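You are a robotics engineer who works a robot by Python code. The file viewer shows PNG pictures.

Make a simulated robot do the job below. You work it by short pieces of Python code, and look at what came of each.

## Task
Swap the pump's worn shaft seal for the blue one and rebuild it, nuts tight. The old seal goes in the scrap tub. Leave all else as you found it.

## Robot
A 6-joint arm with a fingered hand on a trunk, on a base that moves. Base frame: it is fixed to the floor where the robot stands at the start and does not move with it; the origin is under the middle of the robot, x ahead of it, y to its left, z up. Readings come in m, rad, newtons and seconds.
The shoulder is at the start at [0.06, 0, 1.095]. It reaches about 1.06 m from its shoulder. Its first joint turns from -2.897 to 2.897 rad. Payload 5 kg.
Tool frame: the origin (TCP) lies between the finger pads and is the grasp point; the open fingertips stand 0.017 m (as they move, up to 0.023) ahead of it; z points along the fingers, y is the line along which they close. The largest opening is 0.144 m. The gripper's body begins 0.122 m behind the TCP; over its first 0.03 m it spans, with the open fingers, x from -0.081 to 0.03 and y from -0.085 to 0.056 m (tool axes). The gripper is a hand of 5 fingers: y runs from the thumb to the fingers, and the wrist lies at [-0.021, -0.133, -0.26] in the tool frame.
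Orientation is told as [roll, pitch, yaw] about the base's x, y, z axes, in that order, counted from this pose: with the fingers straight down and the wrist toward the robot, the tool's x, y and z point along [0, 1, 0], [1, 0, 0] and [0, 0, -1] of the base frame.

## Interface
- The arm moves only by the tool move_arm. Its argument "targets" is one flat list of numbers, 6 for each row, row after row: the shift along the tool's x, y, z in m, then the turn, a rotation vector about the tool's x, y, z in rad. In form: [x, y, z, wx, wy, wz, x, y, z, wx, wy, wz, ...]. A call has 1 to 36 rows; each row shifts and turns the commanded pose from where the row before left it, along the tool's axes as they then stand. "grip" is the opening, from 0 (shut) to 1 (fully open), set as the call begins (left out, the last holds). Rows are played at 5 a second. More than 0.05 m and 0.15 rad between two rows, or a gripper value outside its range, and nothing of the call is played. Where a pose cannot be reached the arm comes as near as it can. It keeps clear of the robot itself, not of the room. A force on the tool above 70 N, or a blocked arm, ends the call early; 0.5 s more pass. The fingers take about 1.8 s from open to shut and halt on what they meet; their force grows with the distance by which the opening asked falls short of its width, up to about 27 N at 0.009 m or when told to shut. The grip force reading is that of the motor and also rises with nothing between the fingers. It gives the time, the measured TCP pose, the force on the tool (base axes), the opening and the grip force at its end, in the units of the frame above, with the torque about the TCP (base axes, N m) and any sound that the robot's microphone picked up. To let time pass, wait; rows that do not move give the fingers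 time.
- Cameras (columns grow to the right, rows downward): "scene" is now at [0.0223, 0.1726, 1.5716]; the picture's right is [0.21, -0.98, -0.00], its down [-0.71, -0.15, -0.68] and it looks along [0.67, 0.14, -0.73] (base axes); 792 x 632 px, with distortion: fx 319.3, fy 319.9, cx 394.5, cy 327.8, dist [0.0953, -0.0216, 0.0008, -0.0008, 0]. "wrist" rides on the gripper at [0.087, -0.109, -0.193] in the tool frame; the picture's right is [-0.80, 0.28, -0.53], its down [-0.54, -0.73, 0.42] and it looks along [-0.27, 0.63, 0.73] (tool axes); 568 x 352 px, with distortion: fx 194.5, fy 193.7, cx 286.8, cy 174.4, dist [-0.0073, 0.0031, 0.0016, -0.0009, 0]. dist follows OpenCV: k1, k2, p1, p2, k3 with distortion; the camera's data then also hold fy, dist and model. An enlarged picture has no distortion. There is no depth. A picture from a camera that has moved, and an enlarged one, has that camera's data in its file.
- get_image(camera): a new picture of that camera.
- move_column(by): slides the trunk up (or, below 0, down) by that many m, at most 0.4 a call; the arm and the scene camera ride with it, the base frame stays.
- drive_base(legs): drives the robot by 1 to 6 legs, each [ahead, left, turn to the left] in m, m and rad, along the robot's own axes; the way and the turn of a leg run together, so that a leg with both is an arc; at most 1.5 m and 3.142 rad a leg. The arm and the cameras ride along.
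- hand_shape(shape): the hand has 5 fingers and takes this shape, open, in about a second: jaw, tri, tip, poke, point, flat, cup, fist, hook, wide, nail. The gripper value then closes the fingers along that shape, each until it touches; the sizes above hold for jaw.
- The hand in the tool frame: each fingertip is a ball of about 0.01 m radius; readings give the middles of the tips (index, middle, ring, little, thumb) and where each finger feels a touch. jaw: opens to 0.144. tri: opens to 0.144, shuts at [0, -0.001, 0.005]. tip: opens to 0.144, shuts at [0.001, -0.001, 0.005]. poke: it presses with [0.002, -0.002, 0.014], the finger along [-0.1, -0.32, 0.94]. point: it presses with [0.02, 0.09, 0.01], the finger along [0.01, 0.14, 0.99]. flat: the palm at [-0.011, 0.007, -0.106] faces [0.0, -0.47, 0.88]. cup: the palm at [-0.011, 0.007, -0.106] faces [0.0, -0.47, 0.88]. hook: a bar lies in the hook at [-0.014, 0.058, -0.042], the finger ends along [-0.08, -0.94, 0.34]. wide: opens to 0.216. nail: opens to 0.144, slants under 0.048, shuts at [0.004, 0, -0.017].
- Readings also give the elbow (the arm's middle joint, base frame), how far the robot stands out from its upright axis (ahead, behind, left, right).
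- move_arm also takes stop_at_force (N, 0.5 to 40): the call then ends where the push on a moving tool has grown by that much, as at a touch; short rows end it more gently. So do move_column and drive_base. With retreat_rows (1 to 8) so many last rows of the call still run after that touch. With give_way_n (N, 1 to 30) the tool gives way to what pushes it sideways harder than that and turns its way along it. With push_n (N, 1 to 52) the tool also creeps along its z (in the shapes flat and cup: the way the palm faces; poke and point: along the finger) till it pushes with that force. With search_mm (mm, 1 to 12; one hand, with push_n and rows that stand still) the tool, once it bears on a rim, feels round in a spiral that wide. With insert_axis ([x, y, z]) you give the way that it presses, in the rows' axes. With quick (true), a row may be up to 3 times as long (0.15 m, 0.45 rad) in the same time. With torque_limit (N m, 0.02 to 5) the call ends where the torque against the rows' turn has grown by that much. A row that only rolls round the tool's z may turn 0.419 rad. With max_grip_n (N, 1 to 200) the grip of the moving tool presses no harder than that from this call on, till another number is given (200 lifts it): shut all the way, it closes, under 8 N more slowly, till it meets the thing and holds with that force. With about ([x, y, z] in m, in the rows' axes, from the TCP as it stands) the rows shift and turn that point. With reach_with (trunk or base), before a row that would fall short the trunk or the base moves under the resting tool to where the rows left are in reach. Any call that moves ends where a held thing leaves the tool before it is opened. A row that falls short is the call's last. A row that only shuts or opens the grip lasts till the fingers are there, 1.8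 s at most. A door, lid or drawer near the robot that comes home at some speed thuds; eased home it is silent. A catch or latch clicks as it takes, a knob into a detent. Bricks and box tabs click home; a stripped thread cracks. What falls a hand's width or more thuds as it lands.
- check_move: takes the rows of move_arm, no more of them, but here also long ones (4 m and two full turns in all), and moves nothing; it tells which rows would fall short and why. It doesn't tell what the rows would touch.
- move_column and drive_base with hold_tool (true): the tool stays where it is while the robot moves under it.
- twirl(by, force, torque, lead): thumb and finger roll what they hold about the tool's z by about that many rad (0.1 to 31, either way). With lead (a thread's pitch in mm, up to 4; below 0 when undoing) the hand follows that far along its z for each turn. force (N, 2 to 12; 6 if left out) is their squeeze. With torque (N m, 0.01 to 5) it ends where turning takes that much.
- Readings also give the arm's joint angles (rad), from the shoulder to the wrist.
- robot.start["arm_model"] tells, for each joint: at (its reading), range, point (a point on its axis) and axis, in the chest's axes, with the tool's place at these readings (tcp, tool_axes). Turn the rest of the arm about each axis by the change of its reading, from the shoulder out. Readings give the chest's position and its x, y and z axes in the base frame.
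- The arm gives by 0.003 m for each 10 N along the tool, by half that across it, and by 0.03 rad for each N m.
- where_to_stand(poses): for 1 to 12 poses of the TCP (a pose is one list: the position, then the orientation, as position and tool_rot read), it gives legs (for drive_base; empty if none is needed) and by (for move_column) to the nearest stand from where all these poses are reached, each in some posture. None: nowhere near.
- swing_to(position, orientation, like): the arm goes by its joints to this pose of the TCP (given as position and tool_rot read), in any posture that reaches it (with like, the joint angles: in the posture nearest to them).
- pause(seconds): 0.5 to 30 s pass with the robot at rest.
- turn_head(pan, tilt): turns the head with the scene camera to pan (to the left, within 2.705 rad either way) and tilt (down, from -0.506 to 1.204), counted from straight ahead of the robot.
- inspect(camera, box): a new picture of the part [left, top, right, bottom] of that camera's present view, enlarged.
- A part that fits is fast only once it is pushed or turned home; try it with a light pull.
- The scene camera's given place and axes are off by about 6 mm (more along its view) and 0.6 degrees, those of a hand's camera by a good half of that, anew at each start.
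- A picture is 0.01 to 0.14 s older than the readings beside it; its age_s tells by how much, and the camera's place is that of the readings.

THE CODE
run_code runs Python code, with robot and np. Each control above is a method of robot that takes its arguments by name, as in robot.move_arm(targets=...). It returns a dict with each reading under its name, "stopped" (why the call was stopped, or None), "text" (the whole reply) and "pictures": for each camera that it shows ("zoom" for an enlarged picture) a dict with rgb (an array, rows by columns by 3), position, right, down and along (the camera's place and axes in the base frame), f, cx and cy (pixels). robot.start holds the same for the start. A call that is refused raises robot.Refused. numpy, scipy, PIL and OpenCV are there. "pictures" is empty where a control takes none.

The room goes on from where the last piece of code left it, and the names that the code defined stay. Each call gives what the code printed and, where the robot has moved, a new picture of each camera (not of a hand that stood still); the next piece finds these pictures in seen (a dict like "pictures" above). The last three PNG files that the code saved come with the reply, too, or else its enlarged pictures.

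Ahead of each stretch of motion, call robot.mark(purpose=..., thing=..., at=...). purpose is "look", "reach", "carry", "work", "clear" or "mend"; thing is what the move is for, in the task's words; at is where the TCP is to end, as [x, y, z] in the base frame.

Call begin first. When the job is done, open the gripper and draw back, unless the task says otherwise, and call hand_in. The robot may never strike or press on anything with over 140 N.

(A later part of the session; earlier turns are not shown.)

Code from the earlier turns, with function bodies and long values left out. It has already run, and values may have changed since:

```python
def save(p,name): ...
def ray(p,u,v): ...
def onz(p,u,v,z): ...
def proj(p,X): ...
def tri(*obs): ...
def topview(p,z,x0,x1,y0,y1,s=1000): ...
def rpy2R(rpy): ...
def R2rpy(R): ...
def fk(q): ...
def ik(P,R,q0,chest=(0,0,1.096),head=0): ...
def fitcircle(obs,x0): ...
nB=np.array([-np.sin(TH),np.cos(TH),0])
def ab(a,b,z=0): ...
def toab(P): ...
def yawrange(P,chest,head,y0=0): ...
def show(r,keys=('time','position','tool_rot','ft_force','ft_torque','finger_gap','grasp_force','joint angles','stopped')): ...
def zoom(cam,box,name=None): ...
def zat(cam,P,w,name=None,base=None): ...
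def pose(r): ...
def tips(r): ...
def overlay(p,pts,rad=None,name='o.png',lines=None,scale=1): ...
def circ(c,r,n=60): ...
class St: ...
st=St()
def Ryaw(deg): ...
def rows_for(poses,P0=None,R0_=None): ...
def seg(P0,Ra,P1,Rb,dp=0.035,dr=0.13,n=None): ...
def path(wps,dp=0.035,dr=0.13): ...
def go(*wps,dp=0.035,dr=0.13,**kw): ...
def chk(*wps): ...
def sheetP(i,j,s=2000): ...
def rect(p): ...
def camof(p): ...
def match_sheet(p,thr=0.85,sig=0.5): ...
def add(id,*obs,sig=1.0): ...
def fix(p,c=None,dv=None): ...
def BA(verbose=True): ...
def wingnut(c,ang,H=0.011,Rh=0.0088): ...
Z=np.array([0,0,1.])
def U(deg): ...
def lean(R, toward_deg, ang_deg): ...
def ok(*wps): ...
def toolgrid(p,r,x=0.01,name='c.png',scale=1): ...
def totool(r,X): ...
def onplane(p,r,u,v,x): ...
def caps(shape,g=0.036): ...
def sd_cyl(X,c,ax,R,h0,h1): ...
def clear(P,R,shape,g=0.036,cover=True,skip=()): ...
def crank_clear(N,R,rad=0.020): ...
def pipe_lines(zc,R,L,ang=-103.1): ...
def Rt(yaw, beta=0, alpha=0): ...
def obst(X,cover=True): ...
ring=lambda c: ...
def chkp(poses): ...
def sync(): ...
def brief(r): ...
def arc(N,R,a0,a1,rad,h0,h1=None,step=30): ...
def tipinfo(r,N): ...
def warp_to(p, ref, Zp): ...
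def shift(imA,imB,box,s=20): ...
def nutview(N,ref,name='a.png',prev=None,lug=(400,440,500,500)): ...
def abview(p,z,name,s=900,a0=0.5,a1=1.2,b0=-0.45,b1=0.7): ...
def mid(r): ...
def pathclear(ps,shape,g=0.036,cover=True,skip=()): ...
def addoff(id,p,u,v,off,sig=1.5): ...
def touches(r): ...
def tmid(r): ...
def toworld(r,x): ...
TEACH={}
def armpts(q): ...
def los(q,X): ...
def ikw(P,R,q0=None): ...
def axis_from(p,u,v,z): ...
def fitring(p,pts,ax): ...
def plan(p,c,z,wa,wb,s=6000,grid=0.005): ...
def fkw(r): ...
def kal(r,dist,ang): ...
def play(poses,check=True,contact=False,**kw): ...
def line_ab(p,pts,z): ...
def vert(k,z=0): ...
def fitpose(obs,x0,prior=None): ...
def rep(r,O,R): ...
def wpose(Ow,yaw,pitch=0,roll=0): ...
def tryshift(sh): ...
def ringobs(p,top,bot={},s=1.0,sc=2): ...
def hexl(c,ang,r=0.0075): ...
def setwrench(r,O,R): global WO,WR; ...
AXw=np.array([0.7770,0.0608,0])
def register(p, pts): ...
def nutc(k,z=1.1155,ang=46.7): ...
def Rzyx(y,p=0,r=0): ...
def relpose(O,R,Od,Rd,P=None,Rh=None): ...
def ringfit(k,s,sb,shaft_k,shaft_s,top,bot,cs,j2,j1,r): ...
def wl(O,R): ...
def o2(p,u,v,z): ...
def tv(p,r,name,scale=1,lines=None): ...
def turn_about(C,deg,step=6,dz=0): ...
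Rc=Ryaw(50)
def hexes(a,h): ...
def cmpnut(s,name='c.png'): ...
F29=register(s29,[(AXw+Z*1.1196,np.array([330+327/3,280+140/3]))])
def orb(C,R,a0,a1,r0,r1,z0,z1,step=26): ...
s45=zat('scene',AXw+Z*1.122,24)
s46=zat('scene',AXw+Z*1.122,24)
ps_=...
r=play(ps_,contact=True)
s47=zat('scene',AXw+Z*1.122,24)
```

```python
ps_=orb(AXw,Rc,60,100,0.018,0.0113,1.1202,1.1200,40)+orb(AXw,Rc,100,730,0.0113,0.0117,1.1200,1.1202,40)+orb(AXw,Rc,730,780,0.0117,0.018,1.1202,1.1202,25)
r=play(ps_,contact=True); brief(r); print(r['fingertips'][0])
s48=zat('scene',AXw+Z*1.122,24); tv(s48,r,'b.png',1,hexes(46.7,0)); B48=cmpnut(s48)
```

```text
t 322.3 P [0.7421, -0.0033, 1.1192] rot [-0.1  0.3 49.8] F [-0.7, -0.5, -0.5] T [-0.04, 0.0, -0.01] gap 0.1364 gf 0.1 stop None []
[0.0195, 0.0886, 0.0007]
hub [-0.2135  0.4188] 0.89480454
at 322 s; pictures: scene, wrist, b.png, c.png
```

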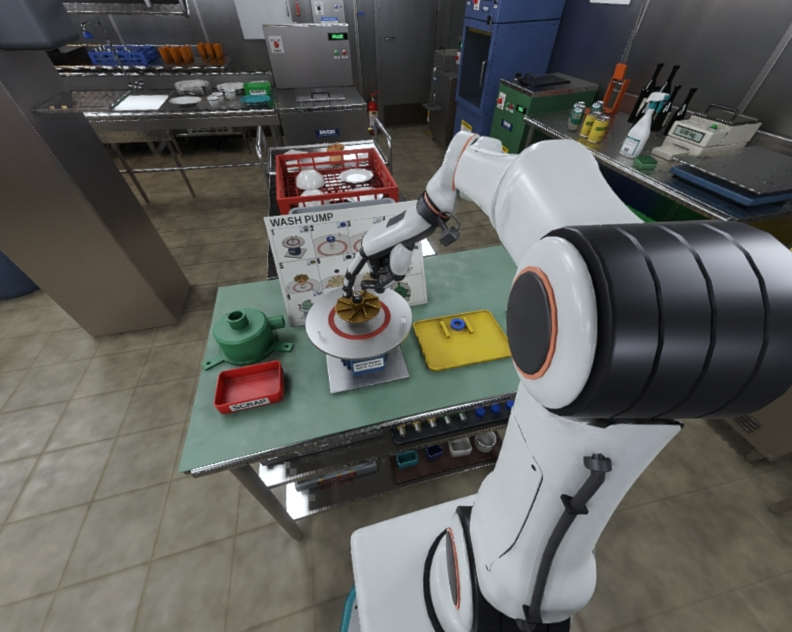

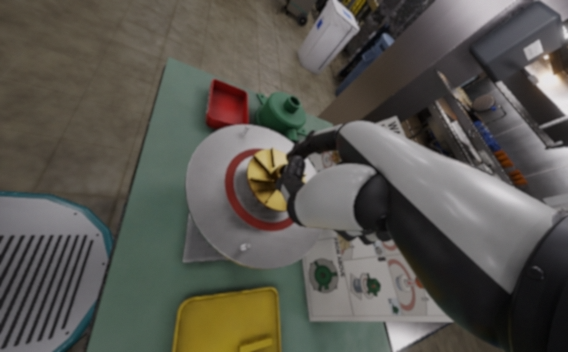

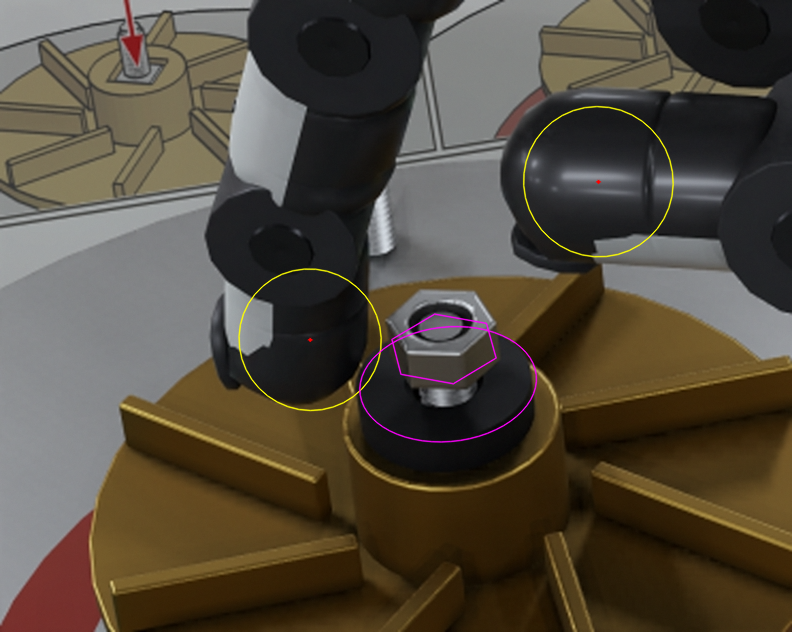

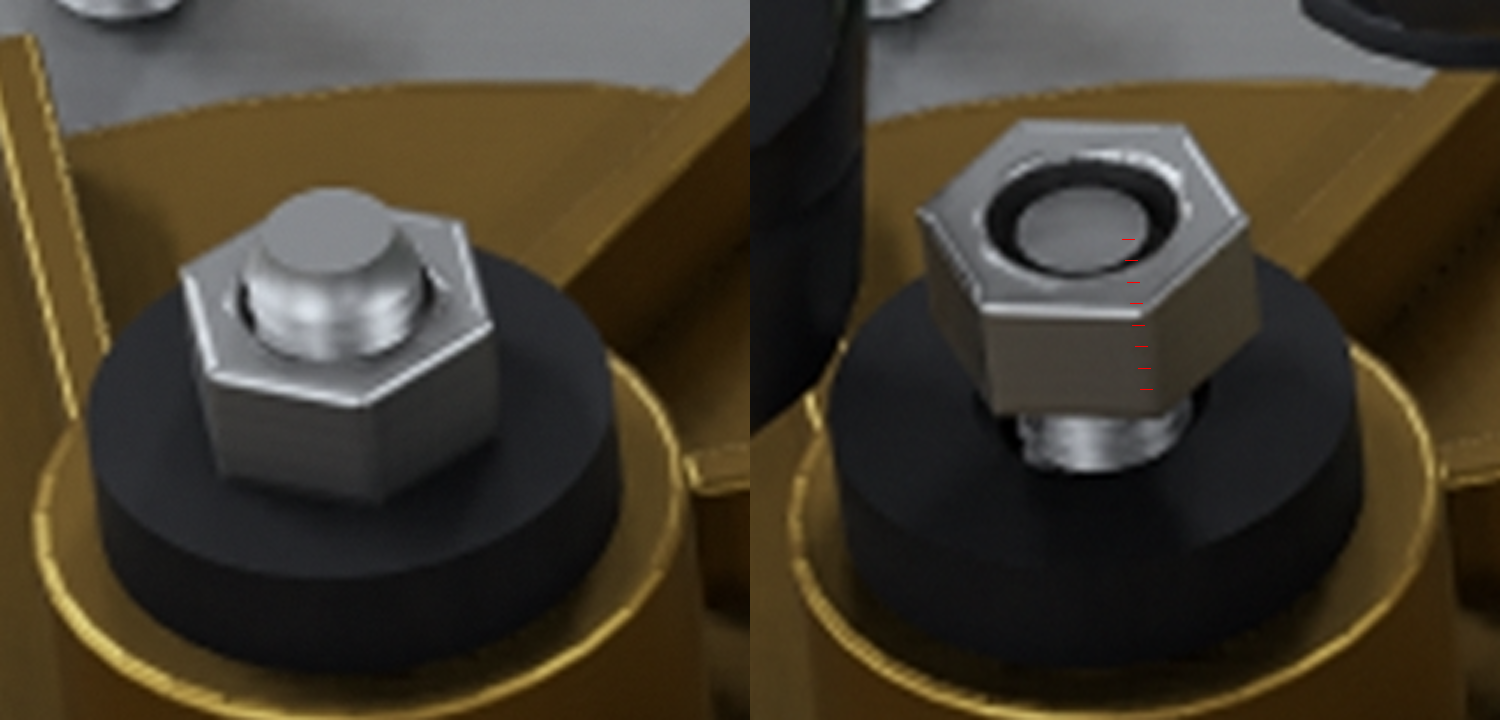

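```python
cs=[(985,315),(1142,317),(1247,220),(1182,124),(1022,120),(918,212)]
X=np.array([onz(F29,(x-750)/3+330,y/3+250,1.1203) for x,y in cs]); c=X.mean(0); an=np.degrees(np.arctan2(*(X-c)[:,1::-1].T))%60; print(c,an)
NUT_FREE_ANG=an.mean(); psi=(an.mean()+30)%60; print(psi)
Rn=Ryaw(psi)
NM=np.array([0.0025,-0.0013,-0.0080])
Pn4=AXw+Z*(1.1123+0.00485)-Rn@NM; print(Pn4)
robot.mark(purpose='reach',thing='impeller nut',at=[float(x) for x in Pn4])
r=go((st.P+Z*0.018+0.002*U(60),Rc,0.009),(Pn4+Z*0.035,Rn,0.02))
r=robot.hand_shape(shape='nail'); st.r=r
r=play(seg(st.P,st.R,Pn4+Z*0.012,Rn,n=8),grip=0.022/0.144,max_grip_n=6); brief(r); print(r['fingertips'][0],r['fingertips'][4],st.P)
k27=zat('wrist',AXw+Z*1.125,70); s49=zat('scene',AXw+Z*1.125,36)
tv(k27,r,'a.png',2,hexes(an.mean(),0.00485)); tv(s49,r,'b.png',1,hexes(an.mean(),0.00485))
```

```text
[0.7769 0.0605 1.1203] [ 2.6094 57.354   0.4154  0.9908 58.1353 58.7449]
59.70831495356494
[0.7798 0.0607 1.1092]
t 327.7 P [0.7802, 0.0601, 1.1196] rot [ 0.1 -0.1 59.6] F [0.5, -1.2, 0.8] T [0.02, -0.02, 0.0] gap 0.0296 gf 0.1 stop None []
[0.0026, 0.0223, -0.0158] [0.0018, -0.0271, -0.0187] [0.78   0.0604 1.1204]
at 328 s; pictures: scene, wrist, a.png, b.png
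```

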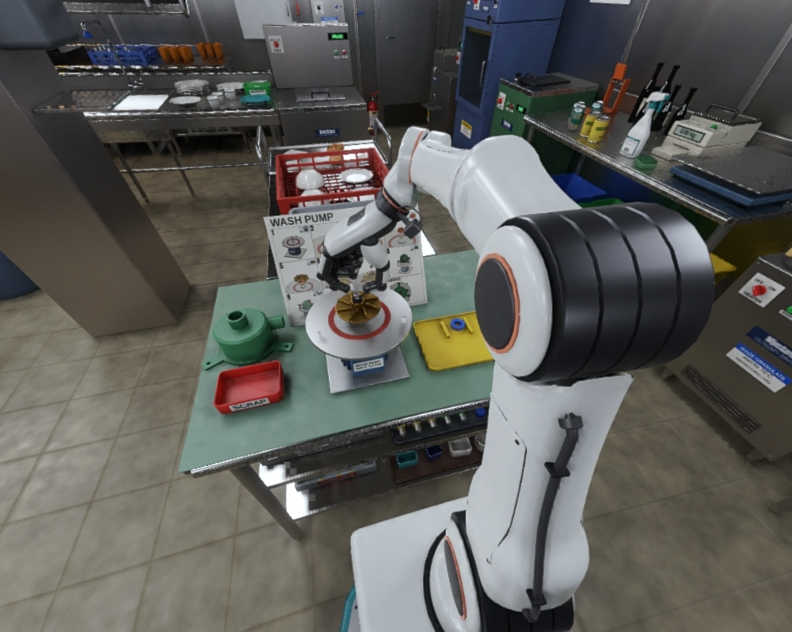

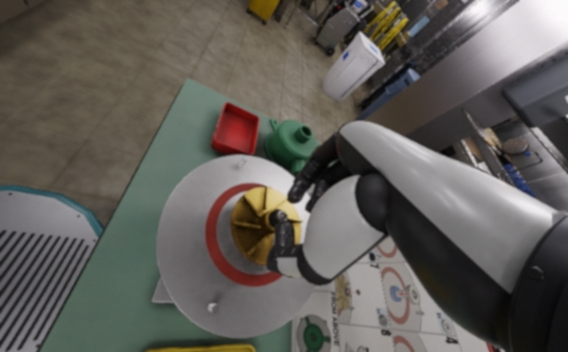

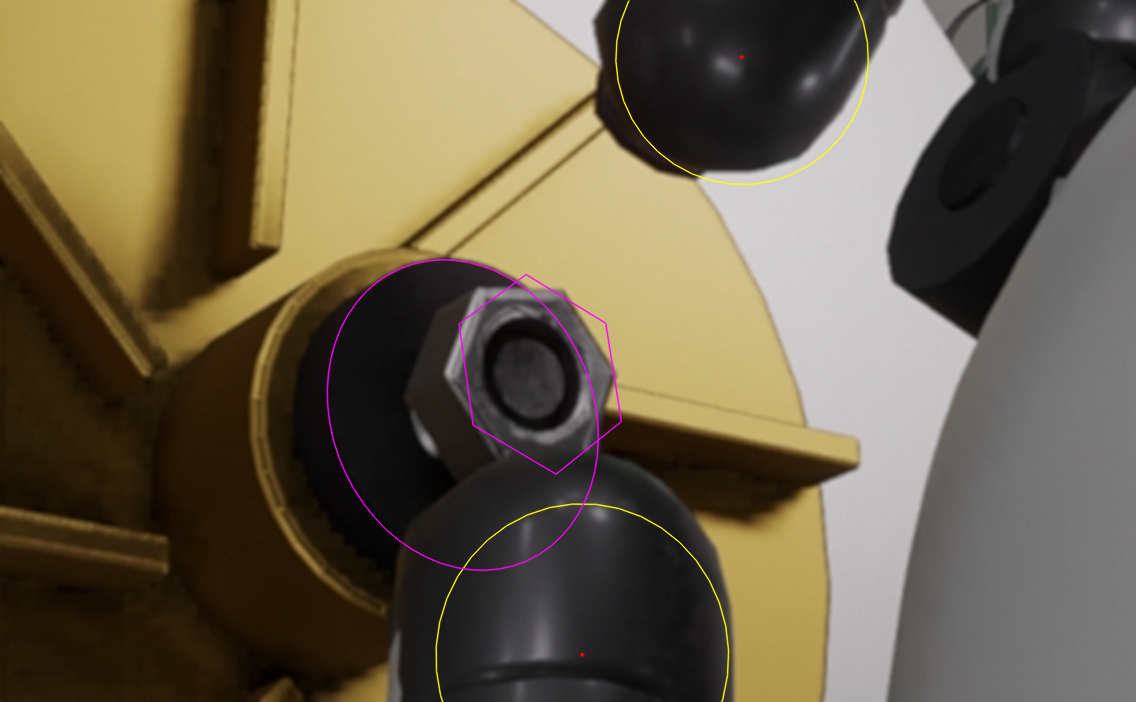

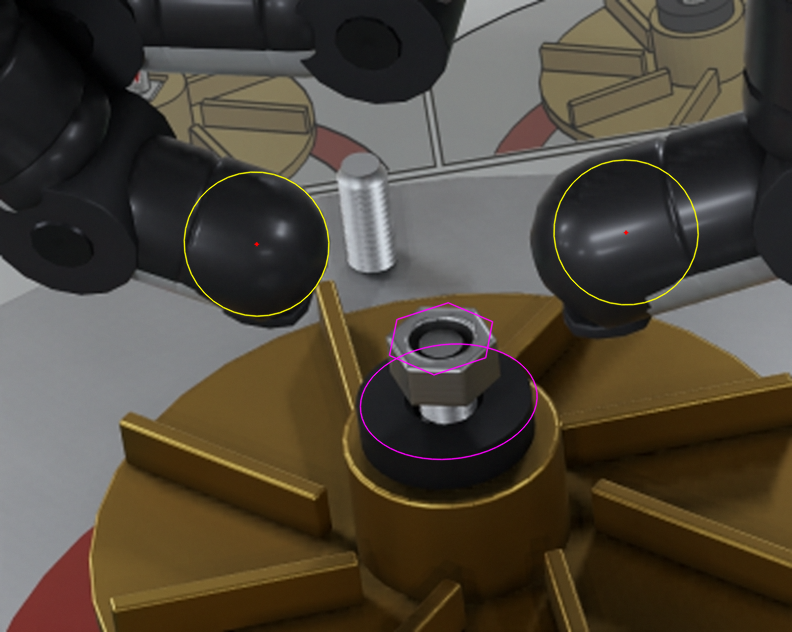

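```python
NUT_FREE_ANG=-0.3; Rn=Ryaw(29.7)
Pn4=AXw+Z*(1.1123+0.00485)-Rn@NM
r=go((Pn4+Z*0.004,Rn,0.004),(Pn4,Rn,0.004)); brief(r)
r=play([(st.P,st.R)]*3,grip=0,max_grip_n=6,contact=True,check=False); brief(r)
robot.mark(purpose='carry',thing='impeller nut',at=[float(x) for x in ab(0.79,0.035,0.90)])
TEACH['nut_free']=r
r=go((st.P+Z*0.003,st.R,0.0015),contact=True); brief(r)
k28=zat('wrist',AXw+Z*1.125,70); s50=zat('scene',AXw+Z*1.122,24)
tv(k28,r,'a.png',2); B50=cmpnut(s50)
```

```text
t 329.7 P [0.7787, 0.0591, 1.1105] rot [-0.1  0.2 29.9] F [0.0, -0.9, 0.5] T [0.02, 0.03, -0.03] gap 0.0231 gf 0.0 stop None []
t 331.8 P [0.779, 0.0594, 1.1109] rot [-0.1  0.2 29.9] F [2.4, 0.8, 0.9] T [0.0, 0.01, 0.01] gap 0.0067 gf 6.2 stop None ['mean force: [1.01, 0.41, 0.56]', 'touch: [[0.0006, 0.005, -0.0078], -, -, -, [-0.0013, -0.0077, -0.0076]]']
t 332.7 P [0.778, 0.0593, 1.1118] rot [-0.1  0.2 29.9] F [0.6, 0.8, -0.5] T [0.01, 0.03, 0.0] gap 0.0066 gf 6.1 stop None ['touch: [[-0.0012, 0.0064, -0.0077], -, -, -, [-0.0015, -0.0072, -0.0065]]']
hub [0.6181 0.0691] 0.9371653
at 333 s; pictures: scene, wrist, a.png, c.png
```

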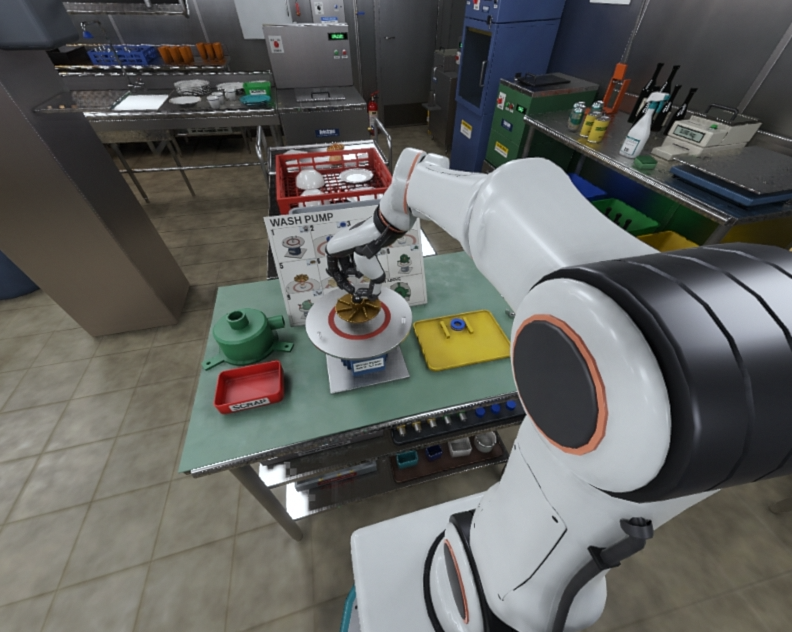

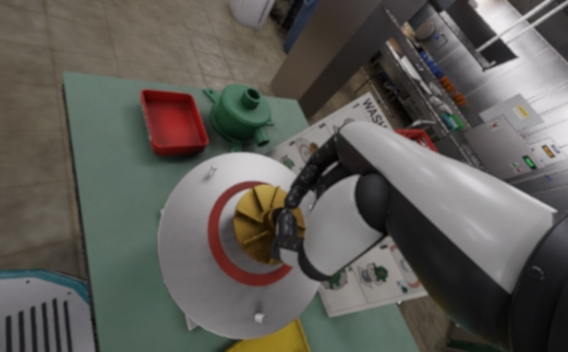

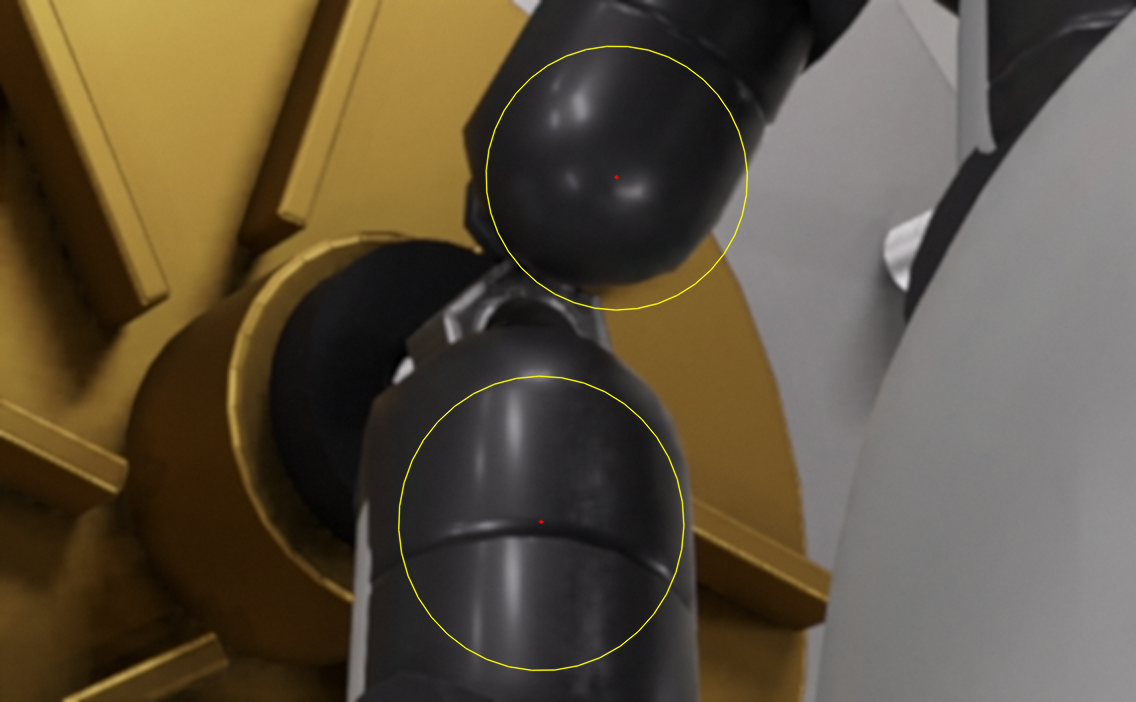

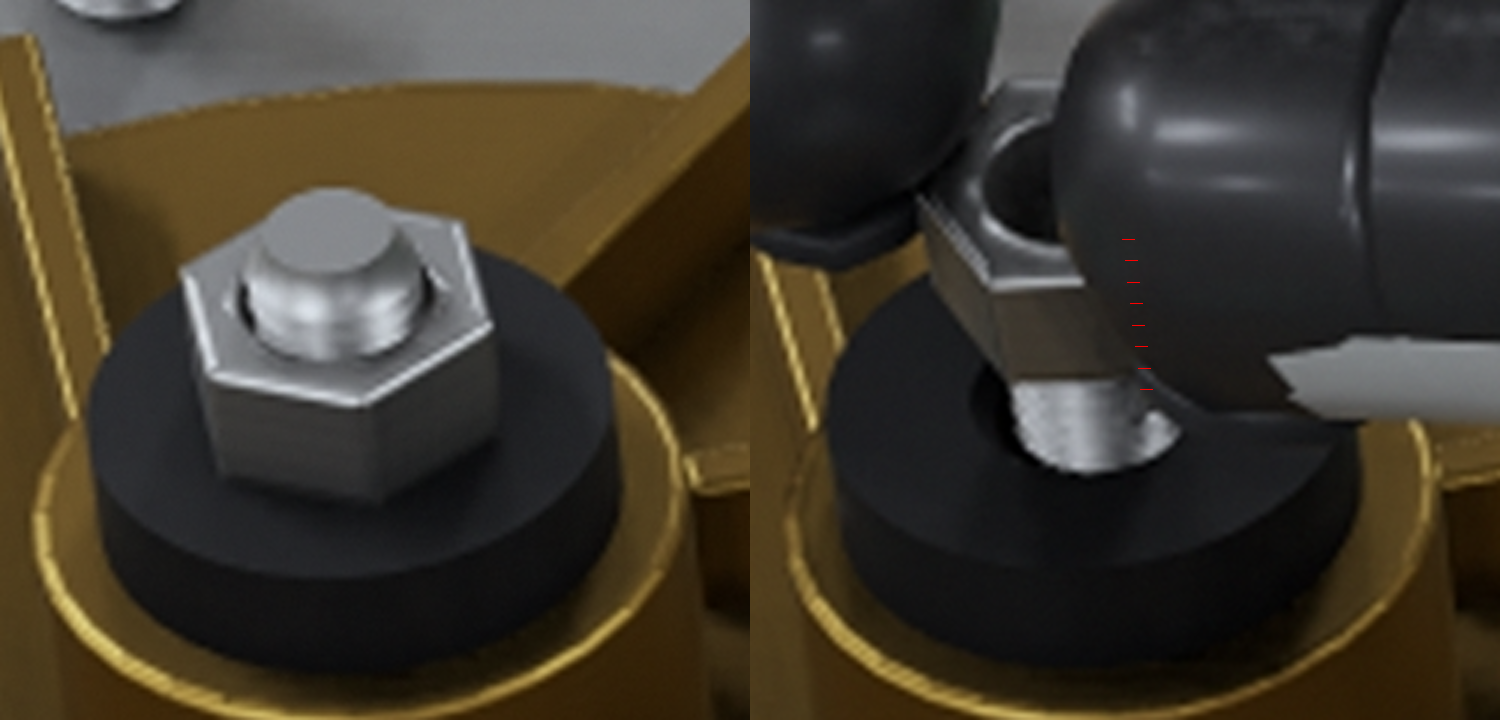

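```python
_caps0=caps
def caps(shape,g=0.036):
    if shape!='nail': return _caps0(shape,g)
    C=list(_caps0('tip',g)[36:]); d=g/2
    def ch(pts,rs):
        for a,b,ra,rb in zip(pts[:-1],pts[1:],rs[:-1],rs[1:]):
            for t in np.linspace(0,1,6): C.append(np.r_[np.array(a)*(1-t)+np.array(b)*t,ra*(1-t)+rb*t])
    ch([(0.003,0.009+d,-0.016),(0.006,0.035+d,-0.028),(0.01,0.046+.6*d,-0.06),(0.015,0.04,-0.10)],[.0105,.012,.0125,.014])
    ch([(0.003,-0.010-d,-0.018),(0.002,-0.042-d,-0.021),(0.003,-0.052-.5*d,-0.07),(0.007,-0.03,-0.128)],[.012,.014,.018,.026])
    return np.array(C)
for a_,b_ in [(0.79,0.035),(0.735,0.035),(0.79,-0.125),(0.735,-0.125)]:
    for y in (-13,5,20,30):
        P=ab(a_,b_,0.9); print(a_,b_,y,clear(P,Ryaw(y),'nail',0.025,cover=False,skip=('table',)),clear(P+Z*0.06,Ryaw(y),'nail',0.025,cover=False,skip=('table',)),ikw(P,Ryaw(y)) if y==20 else '')
```

```text
0.79 0.035 -13 (0.0236, 'plate') (0.0489, 'plate') 
0.79 0.035 5 (0.0442, 'plate') (0.0504, 'plate') 
0.79 0.035 20 (0.0492, 'plate') (0.0417, 'plate') (array([ 0.4171,  0.3959,  0.    ,  1.9132,  0.7322,  0.789 , -1.9116]), np.float64(1.0035202198972158e-09))
0.79 0.035 30 (0.0457, 'plate') (0.0362, 'plate') 
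0.735 0.035 -13 (0.0374, 'plate') (0.0469, 'plate') 
0.735 0.035 5 (0.0442, 'plate') (0.0364, 'plate') 
0.735 0.035 20 (0.0394, 'plate') (0.0278, 'plate') (array([ 0.4667,  0.2838,  0.    ,  2.079 ,  0.7784,  0.7873, -2.014 ]), np.float64(2.935323655490833e-09))
0.735 0.035 30 (0.0364, 'plate') (0.0221, 'plate') 
0.79 -0.125 -13 (0.1174, 'sheet') (0.1351, 'sheet') 
0.79 -0.125 5 (0.1071, 'sheet') (0.1268, 'sheet') 
0.79 -0.125 20 (0.1022, 'sheet') (0.1239, 'sheet') (array([ 0.6689,  0.5926,  0.    ,  1.6009,  0.5314,  1.0555, -2.042 ]), np.float64(3.459211609653312e-11))
0.79 -0.125 30 (0.1012, 'sheet') (0.1242, 'sheet') 
0.735 -0.125 -13 (0.146, 'sheet') (0.1689, 'sheet') 
0.735 -0.125 5 (0.1388, 'sheet') (0.1633, 'sheet') 
0.735 -0.125 20 (0.1369, 'sheet') (0.1626, 'sheet') (array([ 0.7319,  0.4922,  0.    ,  1.7635,  0.5581,  1.0493, -2.1416]), np.float64(7.278592843719751e-13))
0.735 -0.125 30 (0.1378, 'sheet') (0.1643, 'sheet')
at 333 s; pictures: none, as the robot has not moved
```

```python
SP_nut=ab(0.787,0.04,0.9044); Rp=Ryaw(17)
Pp=SP_nut-Rp@np.array([-0.001,-0.001,-0.004]); print(Pp)
P0=st.P.copy()
wps=[(P0+Z*0.012,st.R,0.004),(P0+Z*0.022-nB*0.02,st.R,0.012),(np.r_[(Pp+nB*0.035)[:2],1.125],Ryaw(20),0.03),(np.r_[(Pp+nB*0.008)[:2],1.07],Rp,0.03),(Pp+Z*0.05,Rp,0.035),(Pp+Z*0.009,Rp,0.016)]
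print(pathclear(path(wps),'nail',0.013,cover=False,skip=('table',)))
r=go(*wps); brief(r)
k29=zat('wrist',SP_nut+Z*0.01,70); s51=zat('scene',SP_nut+Z*0.01,30)
tv(k29,r,'a.png',2); tv(s51,r,'b.png',1)
```

```text
[ 0.7762 -0.1382  0.9004]
(0.0346, 'plate')
t 337.7 P [0.7759, -0.1383, 0.9113] rot [ 0.3 -0.1 17. ] F [-1.3, -0.3, -0.9] T [0.01, -0.02, -0.02] gap 0.0065 gf 5.7 stop None ['touch: [[-0.0014, 0.0042, -0.0083], -, -, -, [-0.0022, -0.0076, -0.0072]]']
at 338 s; pictures: scene, wrist, a.png, b.png
```

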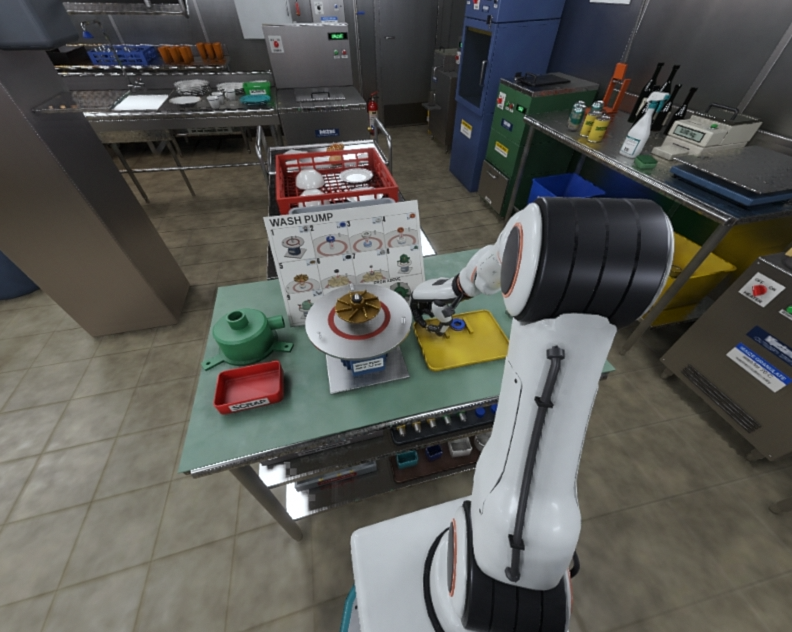

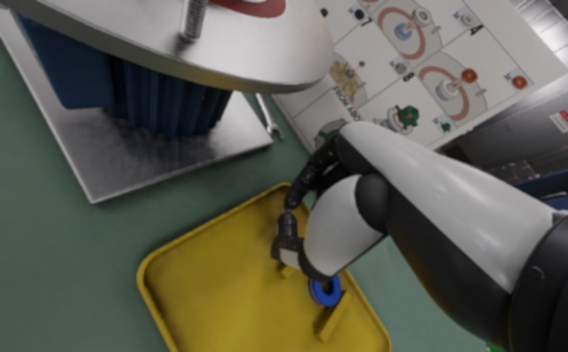

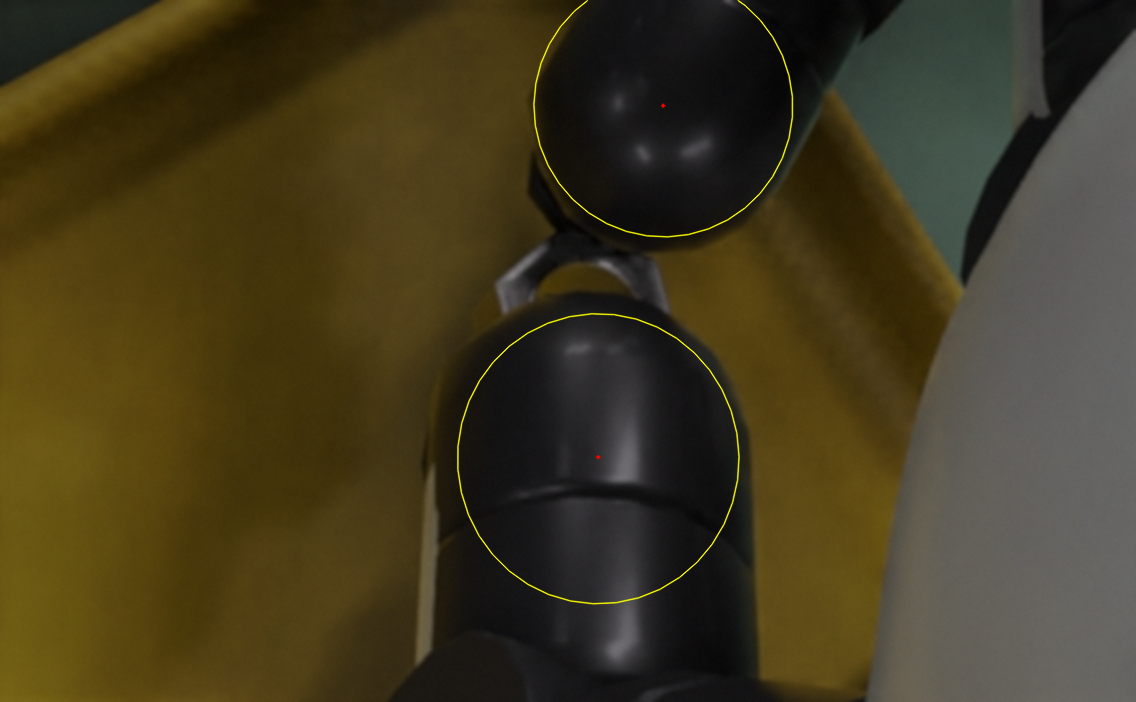

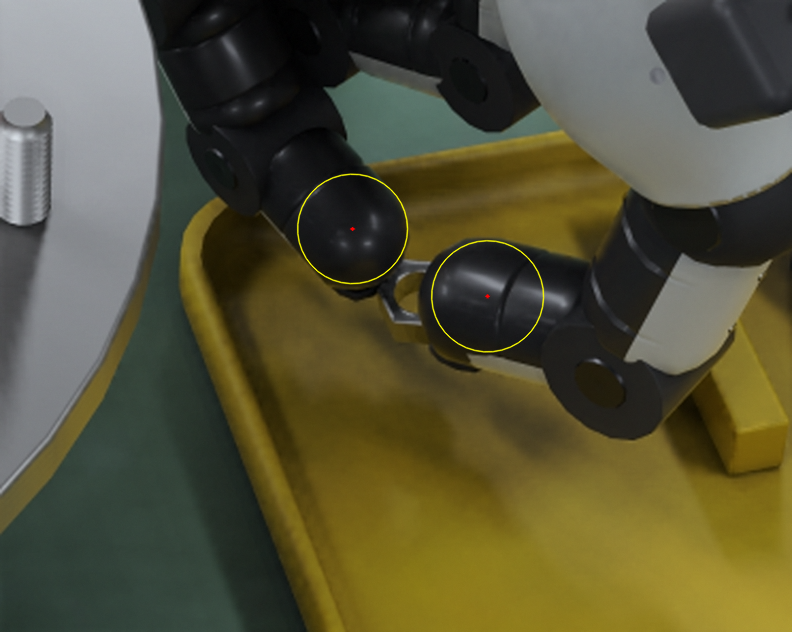

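```python
r=go((np.r_[st.P[:2],0.8985],Rp,0.003),stop_at_force=2,contact=True); brief(r)
TEACH['nut_tray']=r
robot.mark(purpose='clear',thing='impeller nut',at=[float(x) for x in st.P+Z*0.03])
r=play([(st.P,st.R)]*2,grip=0.026/0.144,contact=True,check=False); brief(r)
k30=zat('wrist',SP_nut+Z*0.005,60); s52=zat('scene',SP_nut+Z*0.005,24)
tv(k30,r,'a.png',2); tv(s52,r,'b.png',1)
```

```text
t 339.3 P [0.7777, -0.1371, 0.9011] rot [-0.1 -0.5 17. ] F [0.6, 0.2, -0.6] T [0.01, -0.02, 0.0] gap 0.0069 gf 6.2 stop stopped in row 5: the force on the tool changed by as much as was asked; the commanded pose now lies on the row's line, as far along as the tool got ['touch: [[-0.0003, 0.0056, -0.0083], -, -, -, [-0.0029, -0.0083, -0.0074]]', "stopped in row 5: the force on the tool changed by as much as was asked; the commanded pose now lies on the row's line, as far along as the tool got"]
t 341.2 P [0.7775, -0.1377, 0.9017] rot [-0.1 -0.6 17. ] F [-0.2, 0.3, 1.9] T [0.03, -0.11, -0.01] gap 0.0268 gf 0.1 stop None ['mean force: [-0.48, 0.0, 1.25]', 'touch: [[0.0016, 0.0389, -0.0114], -, -, -, -]']
at 341 s; pictures: scene, wrist, a.png, b.png
```

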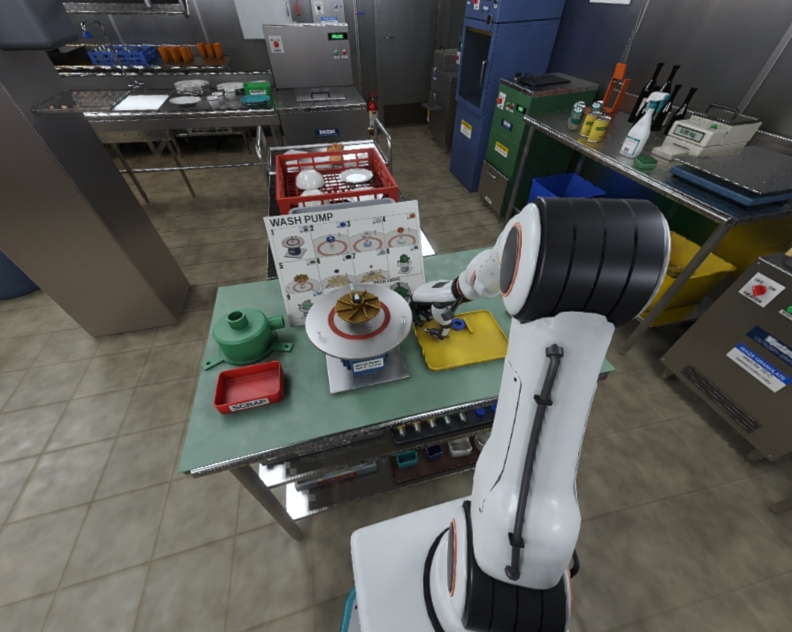

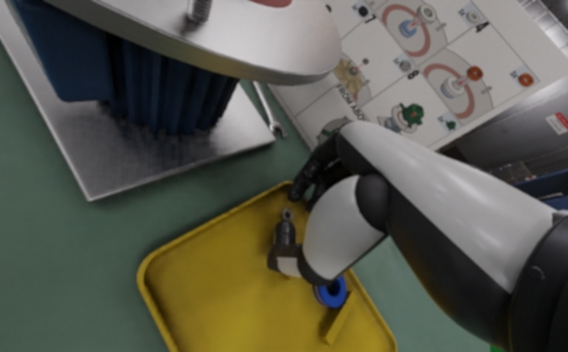

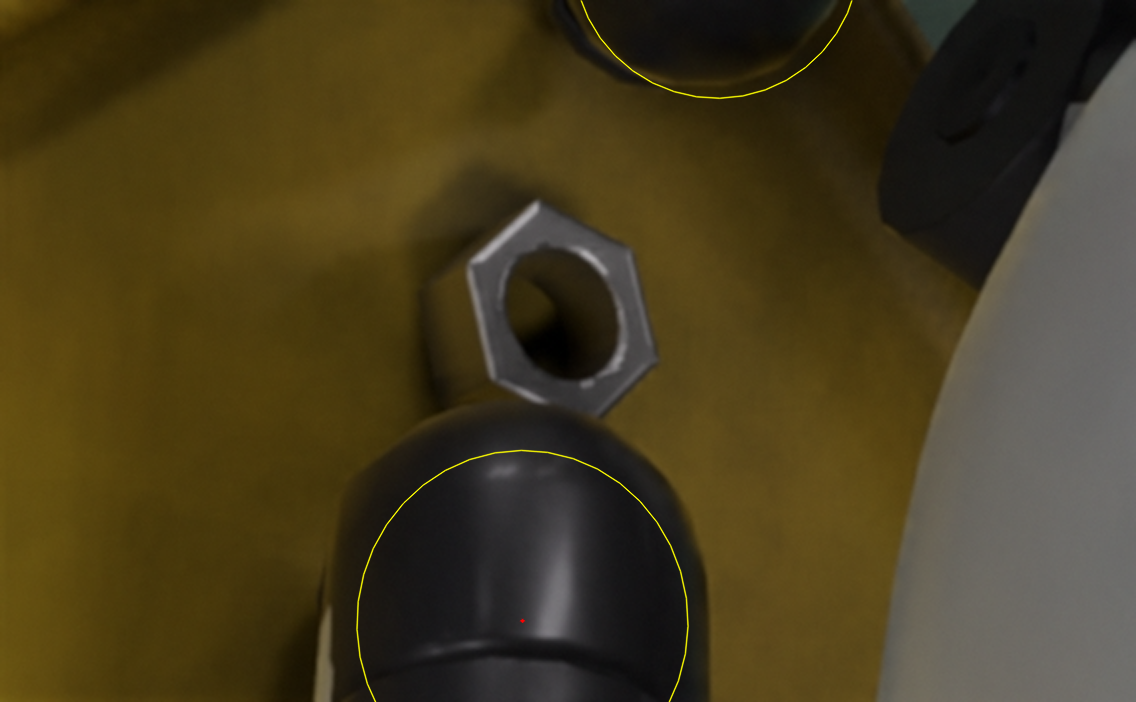

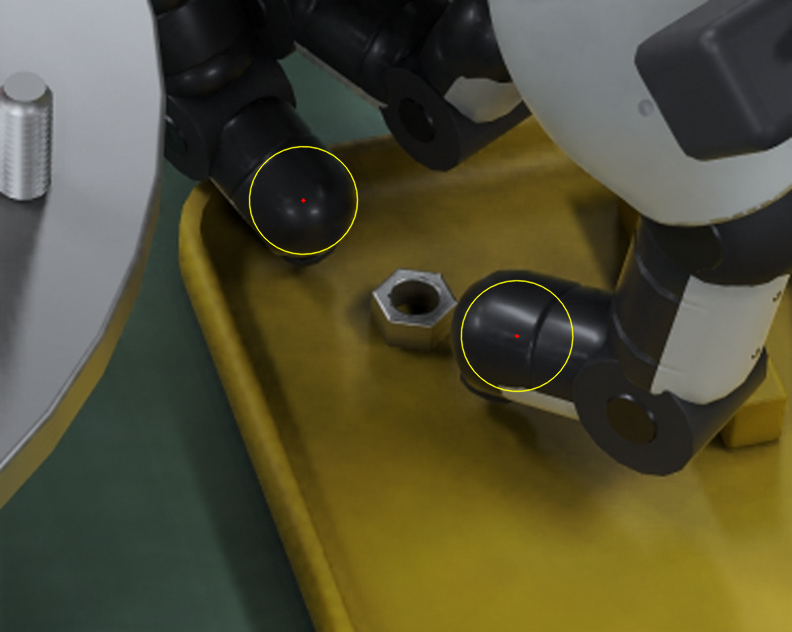

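```python
K=fix(k30); cs=[(468,265),(540,200),(630,248),(657,362),(492,380)]
X=np.array([onz(K,u/2,v/2,0.9109) for u,v in cs]); cN=(X[0]+X[3])/2*0.5+(X[2]+X[4])/2*0.5
def hexang(X,c): 
    a=np.arctan2(*(X-c)[:,1::-1].T); return np.degrees(np.angle(np.exp(6j*a).mean()))/6
print('nut in tray',cN,toab(cN),hexang(X,cN),totool(r,cN)); NUT_TRAY=(cN,hexang(X,cN))
NM=np.array([0.0008,-0.0013,-0.0075]); Rn=Ryaw(30)
Pw=AXw+Z*1.1064-Rn@NM; print(Pw)
robot.mark(purpose='reach',thing='black washer',at=[float(x) for x in Pw])
P0=st.P.copy()
r=go((P0+Z*0.02,st.R,0.01))
wps=[(np.r_[(P0+nB*0.005)[:2],1.07],st.R,0.04),(np.r_[(P0+nB*0.04)[:2],1.125],Ryaw(21),0.035),(Pw+Z*0.03-nB*0.02,Rn,0.035),(Pw+Z*0.014,Rn,0.012)]
r=go(*wps,grip=0.034/0.144); brief(r)
k31=zat('wrist',AXw+Z*1.112,70); s53=zat('scene',AXw+Z*1.115,30)
Lw=[circ(AXw+Z*1.1093,0.012),circ(AXw+Z*1.1033,0.015)]
tv(k31,r,'a.png',2,Lw); tv(s53,r,'b.png',1,Lw)
```

```text
nut in tray [ 0.7753 -0.1361  0.9109] [0.7859 0.0432] -8.71473731714106 [ 0.0022 -0.0016 -0.0092]
[0.7785 0.0608 1.0989]
t 345.7 P [0.7798, 0.0631, 1.1113] rot [-0.5  0.3 29.7] F [0.5, 0.1, -0.3] T [-0.01, 0.03, 0.02] gap 0.0313 gf 0.1 stop None []
at 346 s; pictures: scene, wrist, a.png, b.png
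```

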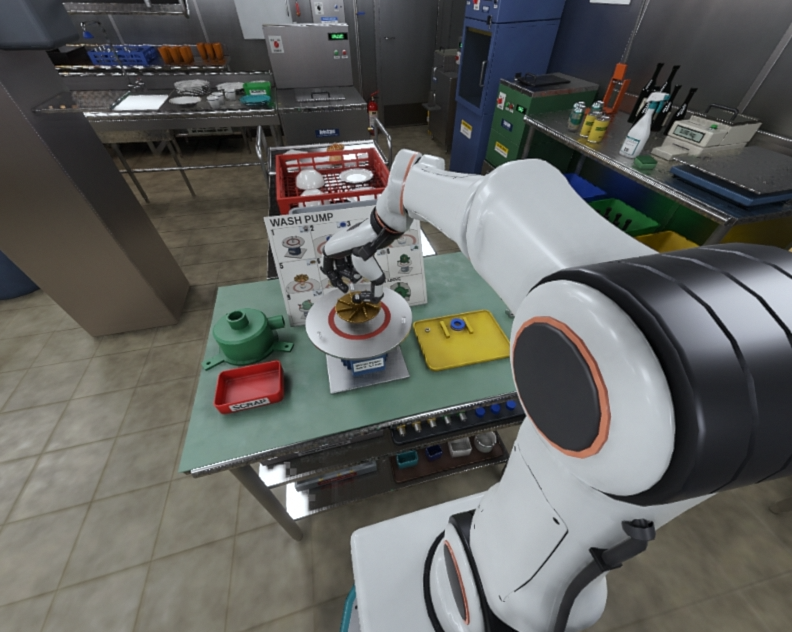

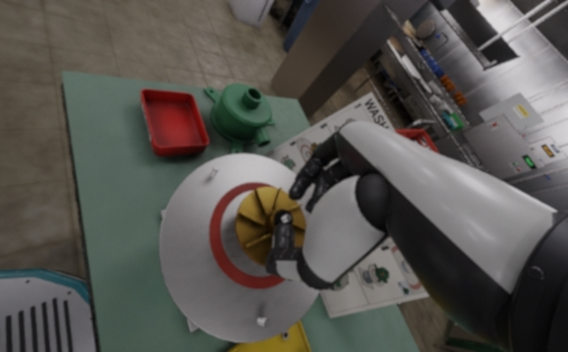

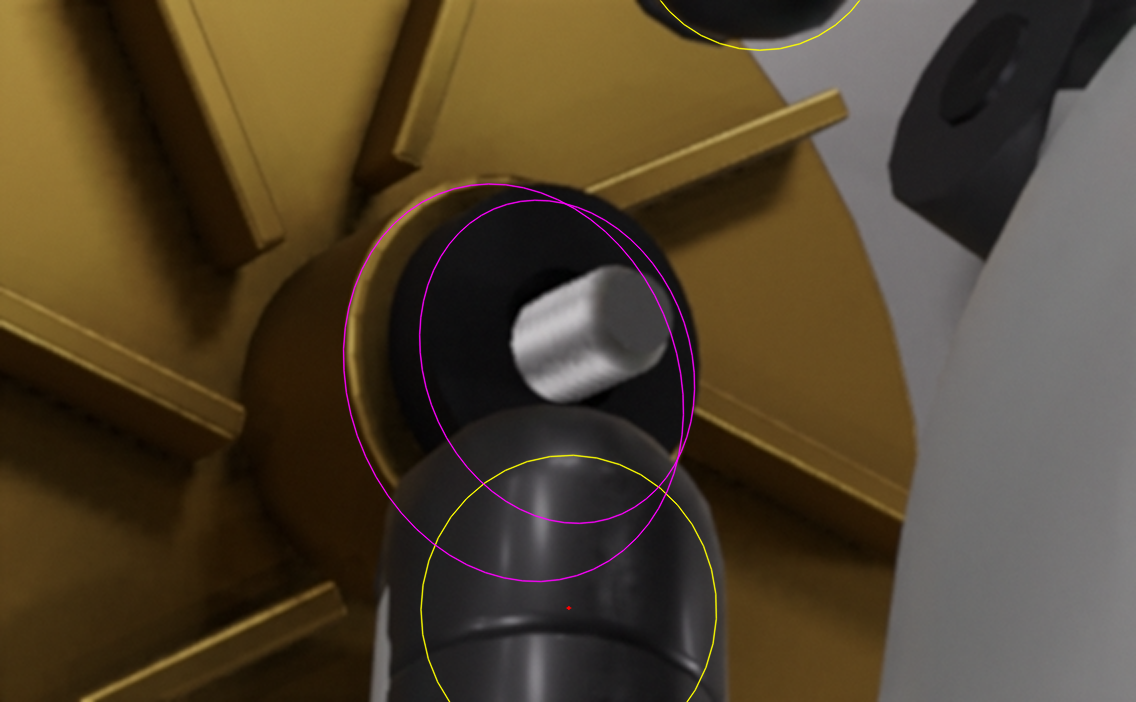

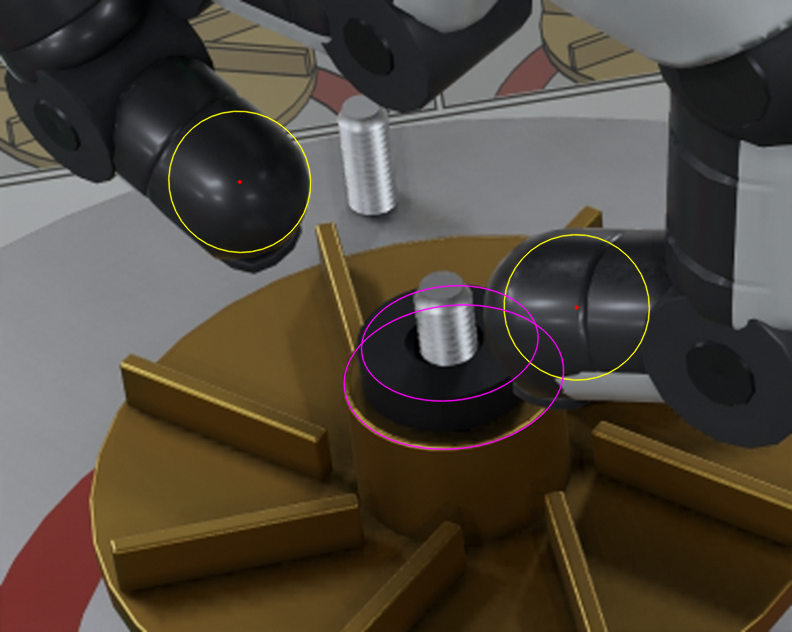

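```python
def truepos(r,p,u,v,X):
    off=np.array(X)-onz(fix(p),u,v,X[2]); print(' vis off',(off*1000).round(1)); return pose(r)[0]+off
SH=AXw+Z*1.1196
Pt=truepos(r,k31,631/2,312/2,SH); print(st.P,Pt)
d=Pw+Z*0.0004-Pt; print(d)
r=go((st.P+d*np.array([1,1,0.4]),Rn,0.005),(st.P+d,Rn,0.004),stop_at_force=2.5); brief(r)
r=play([(st.P,st.R)]*3,grip=0,max_grip_n=5,contact=True,check=False); brief(r)
TEACH['washer_on']=r
k32=zat('wrist',AXw+Z*1.112,70); s54=zat('scene',AXw+Z*1.115,30)
tv(k32,r,'a.png',2,Lw); tv(s54,r,'b.png',1,Lw)
```

```text
vis off [-0.2 -0.8  0. ]
[0.7797 0.063  1.1114] [0.7796 0.0623 1.1113]
[-0.0011 -0.0016 -0.012 ]
t 346.9 P [0.7774, 0.0628, 1.0995] rot [ 0.1  0.  30.3] F [0.3, -0.4, 0.0] T [-0.02, -0.02, 0.04] gap 0.0313 gf 0.1 stop None []
t 349.2 P [0.7777, 0.0623, 1.0997] rot [ 0.   0.  30.3] F [0.6, 0.8, 0.7] T [0.01, -0.01, 0.02] gap 0.0148 gf 4.7 stop None ['mean force: [0.33, 0.38, 0.63]', 'touch: [[0.0021, 0.0097, -0.0081], -, -, -, [-0.0024, -0.0125, -0.0071]]']
at 349 s; pictures: scene, wrist, a.png, b.png
```

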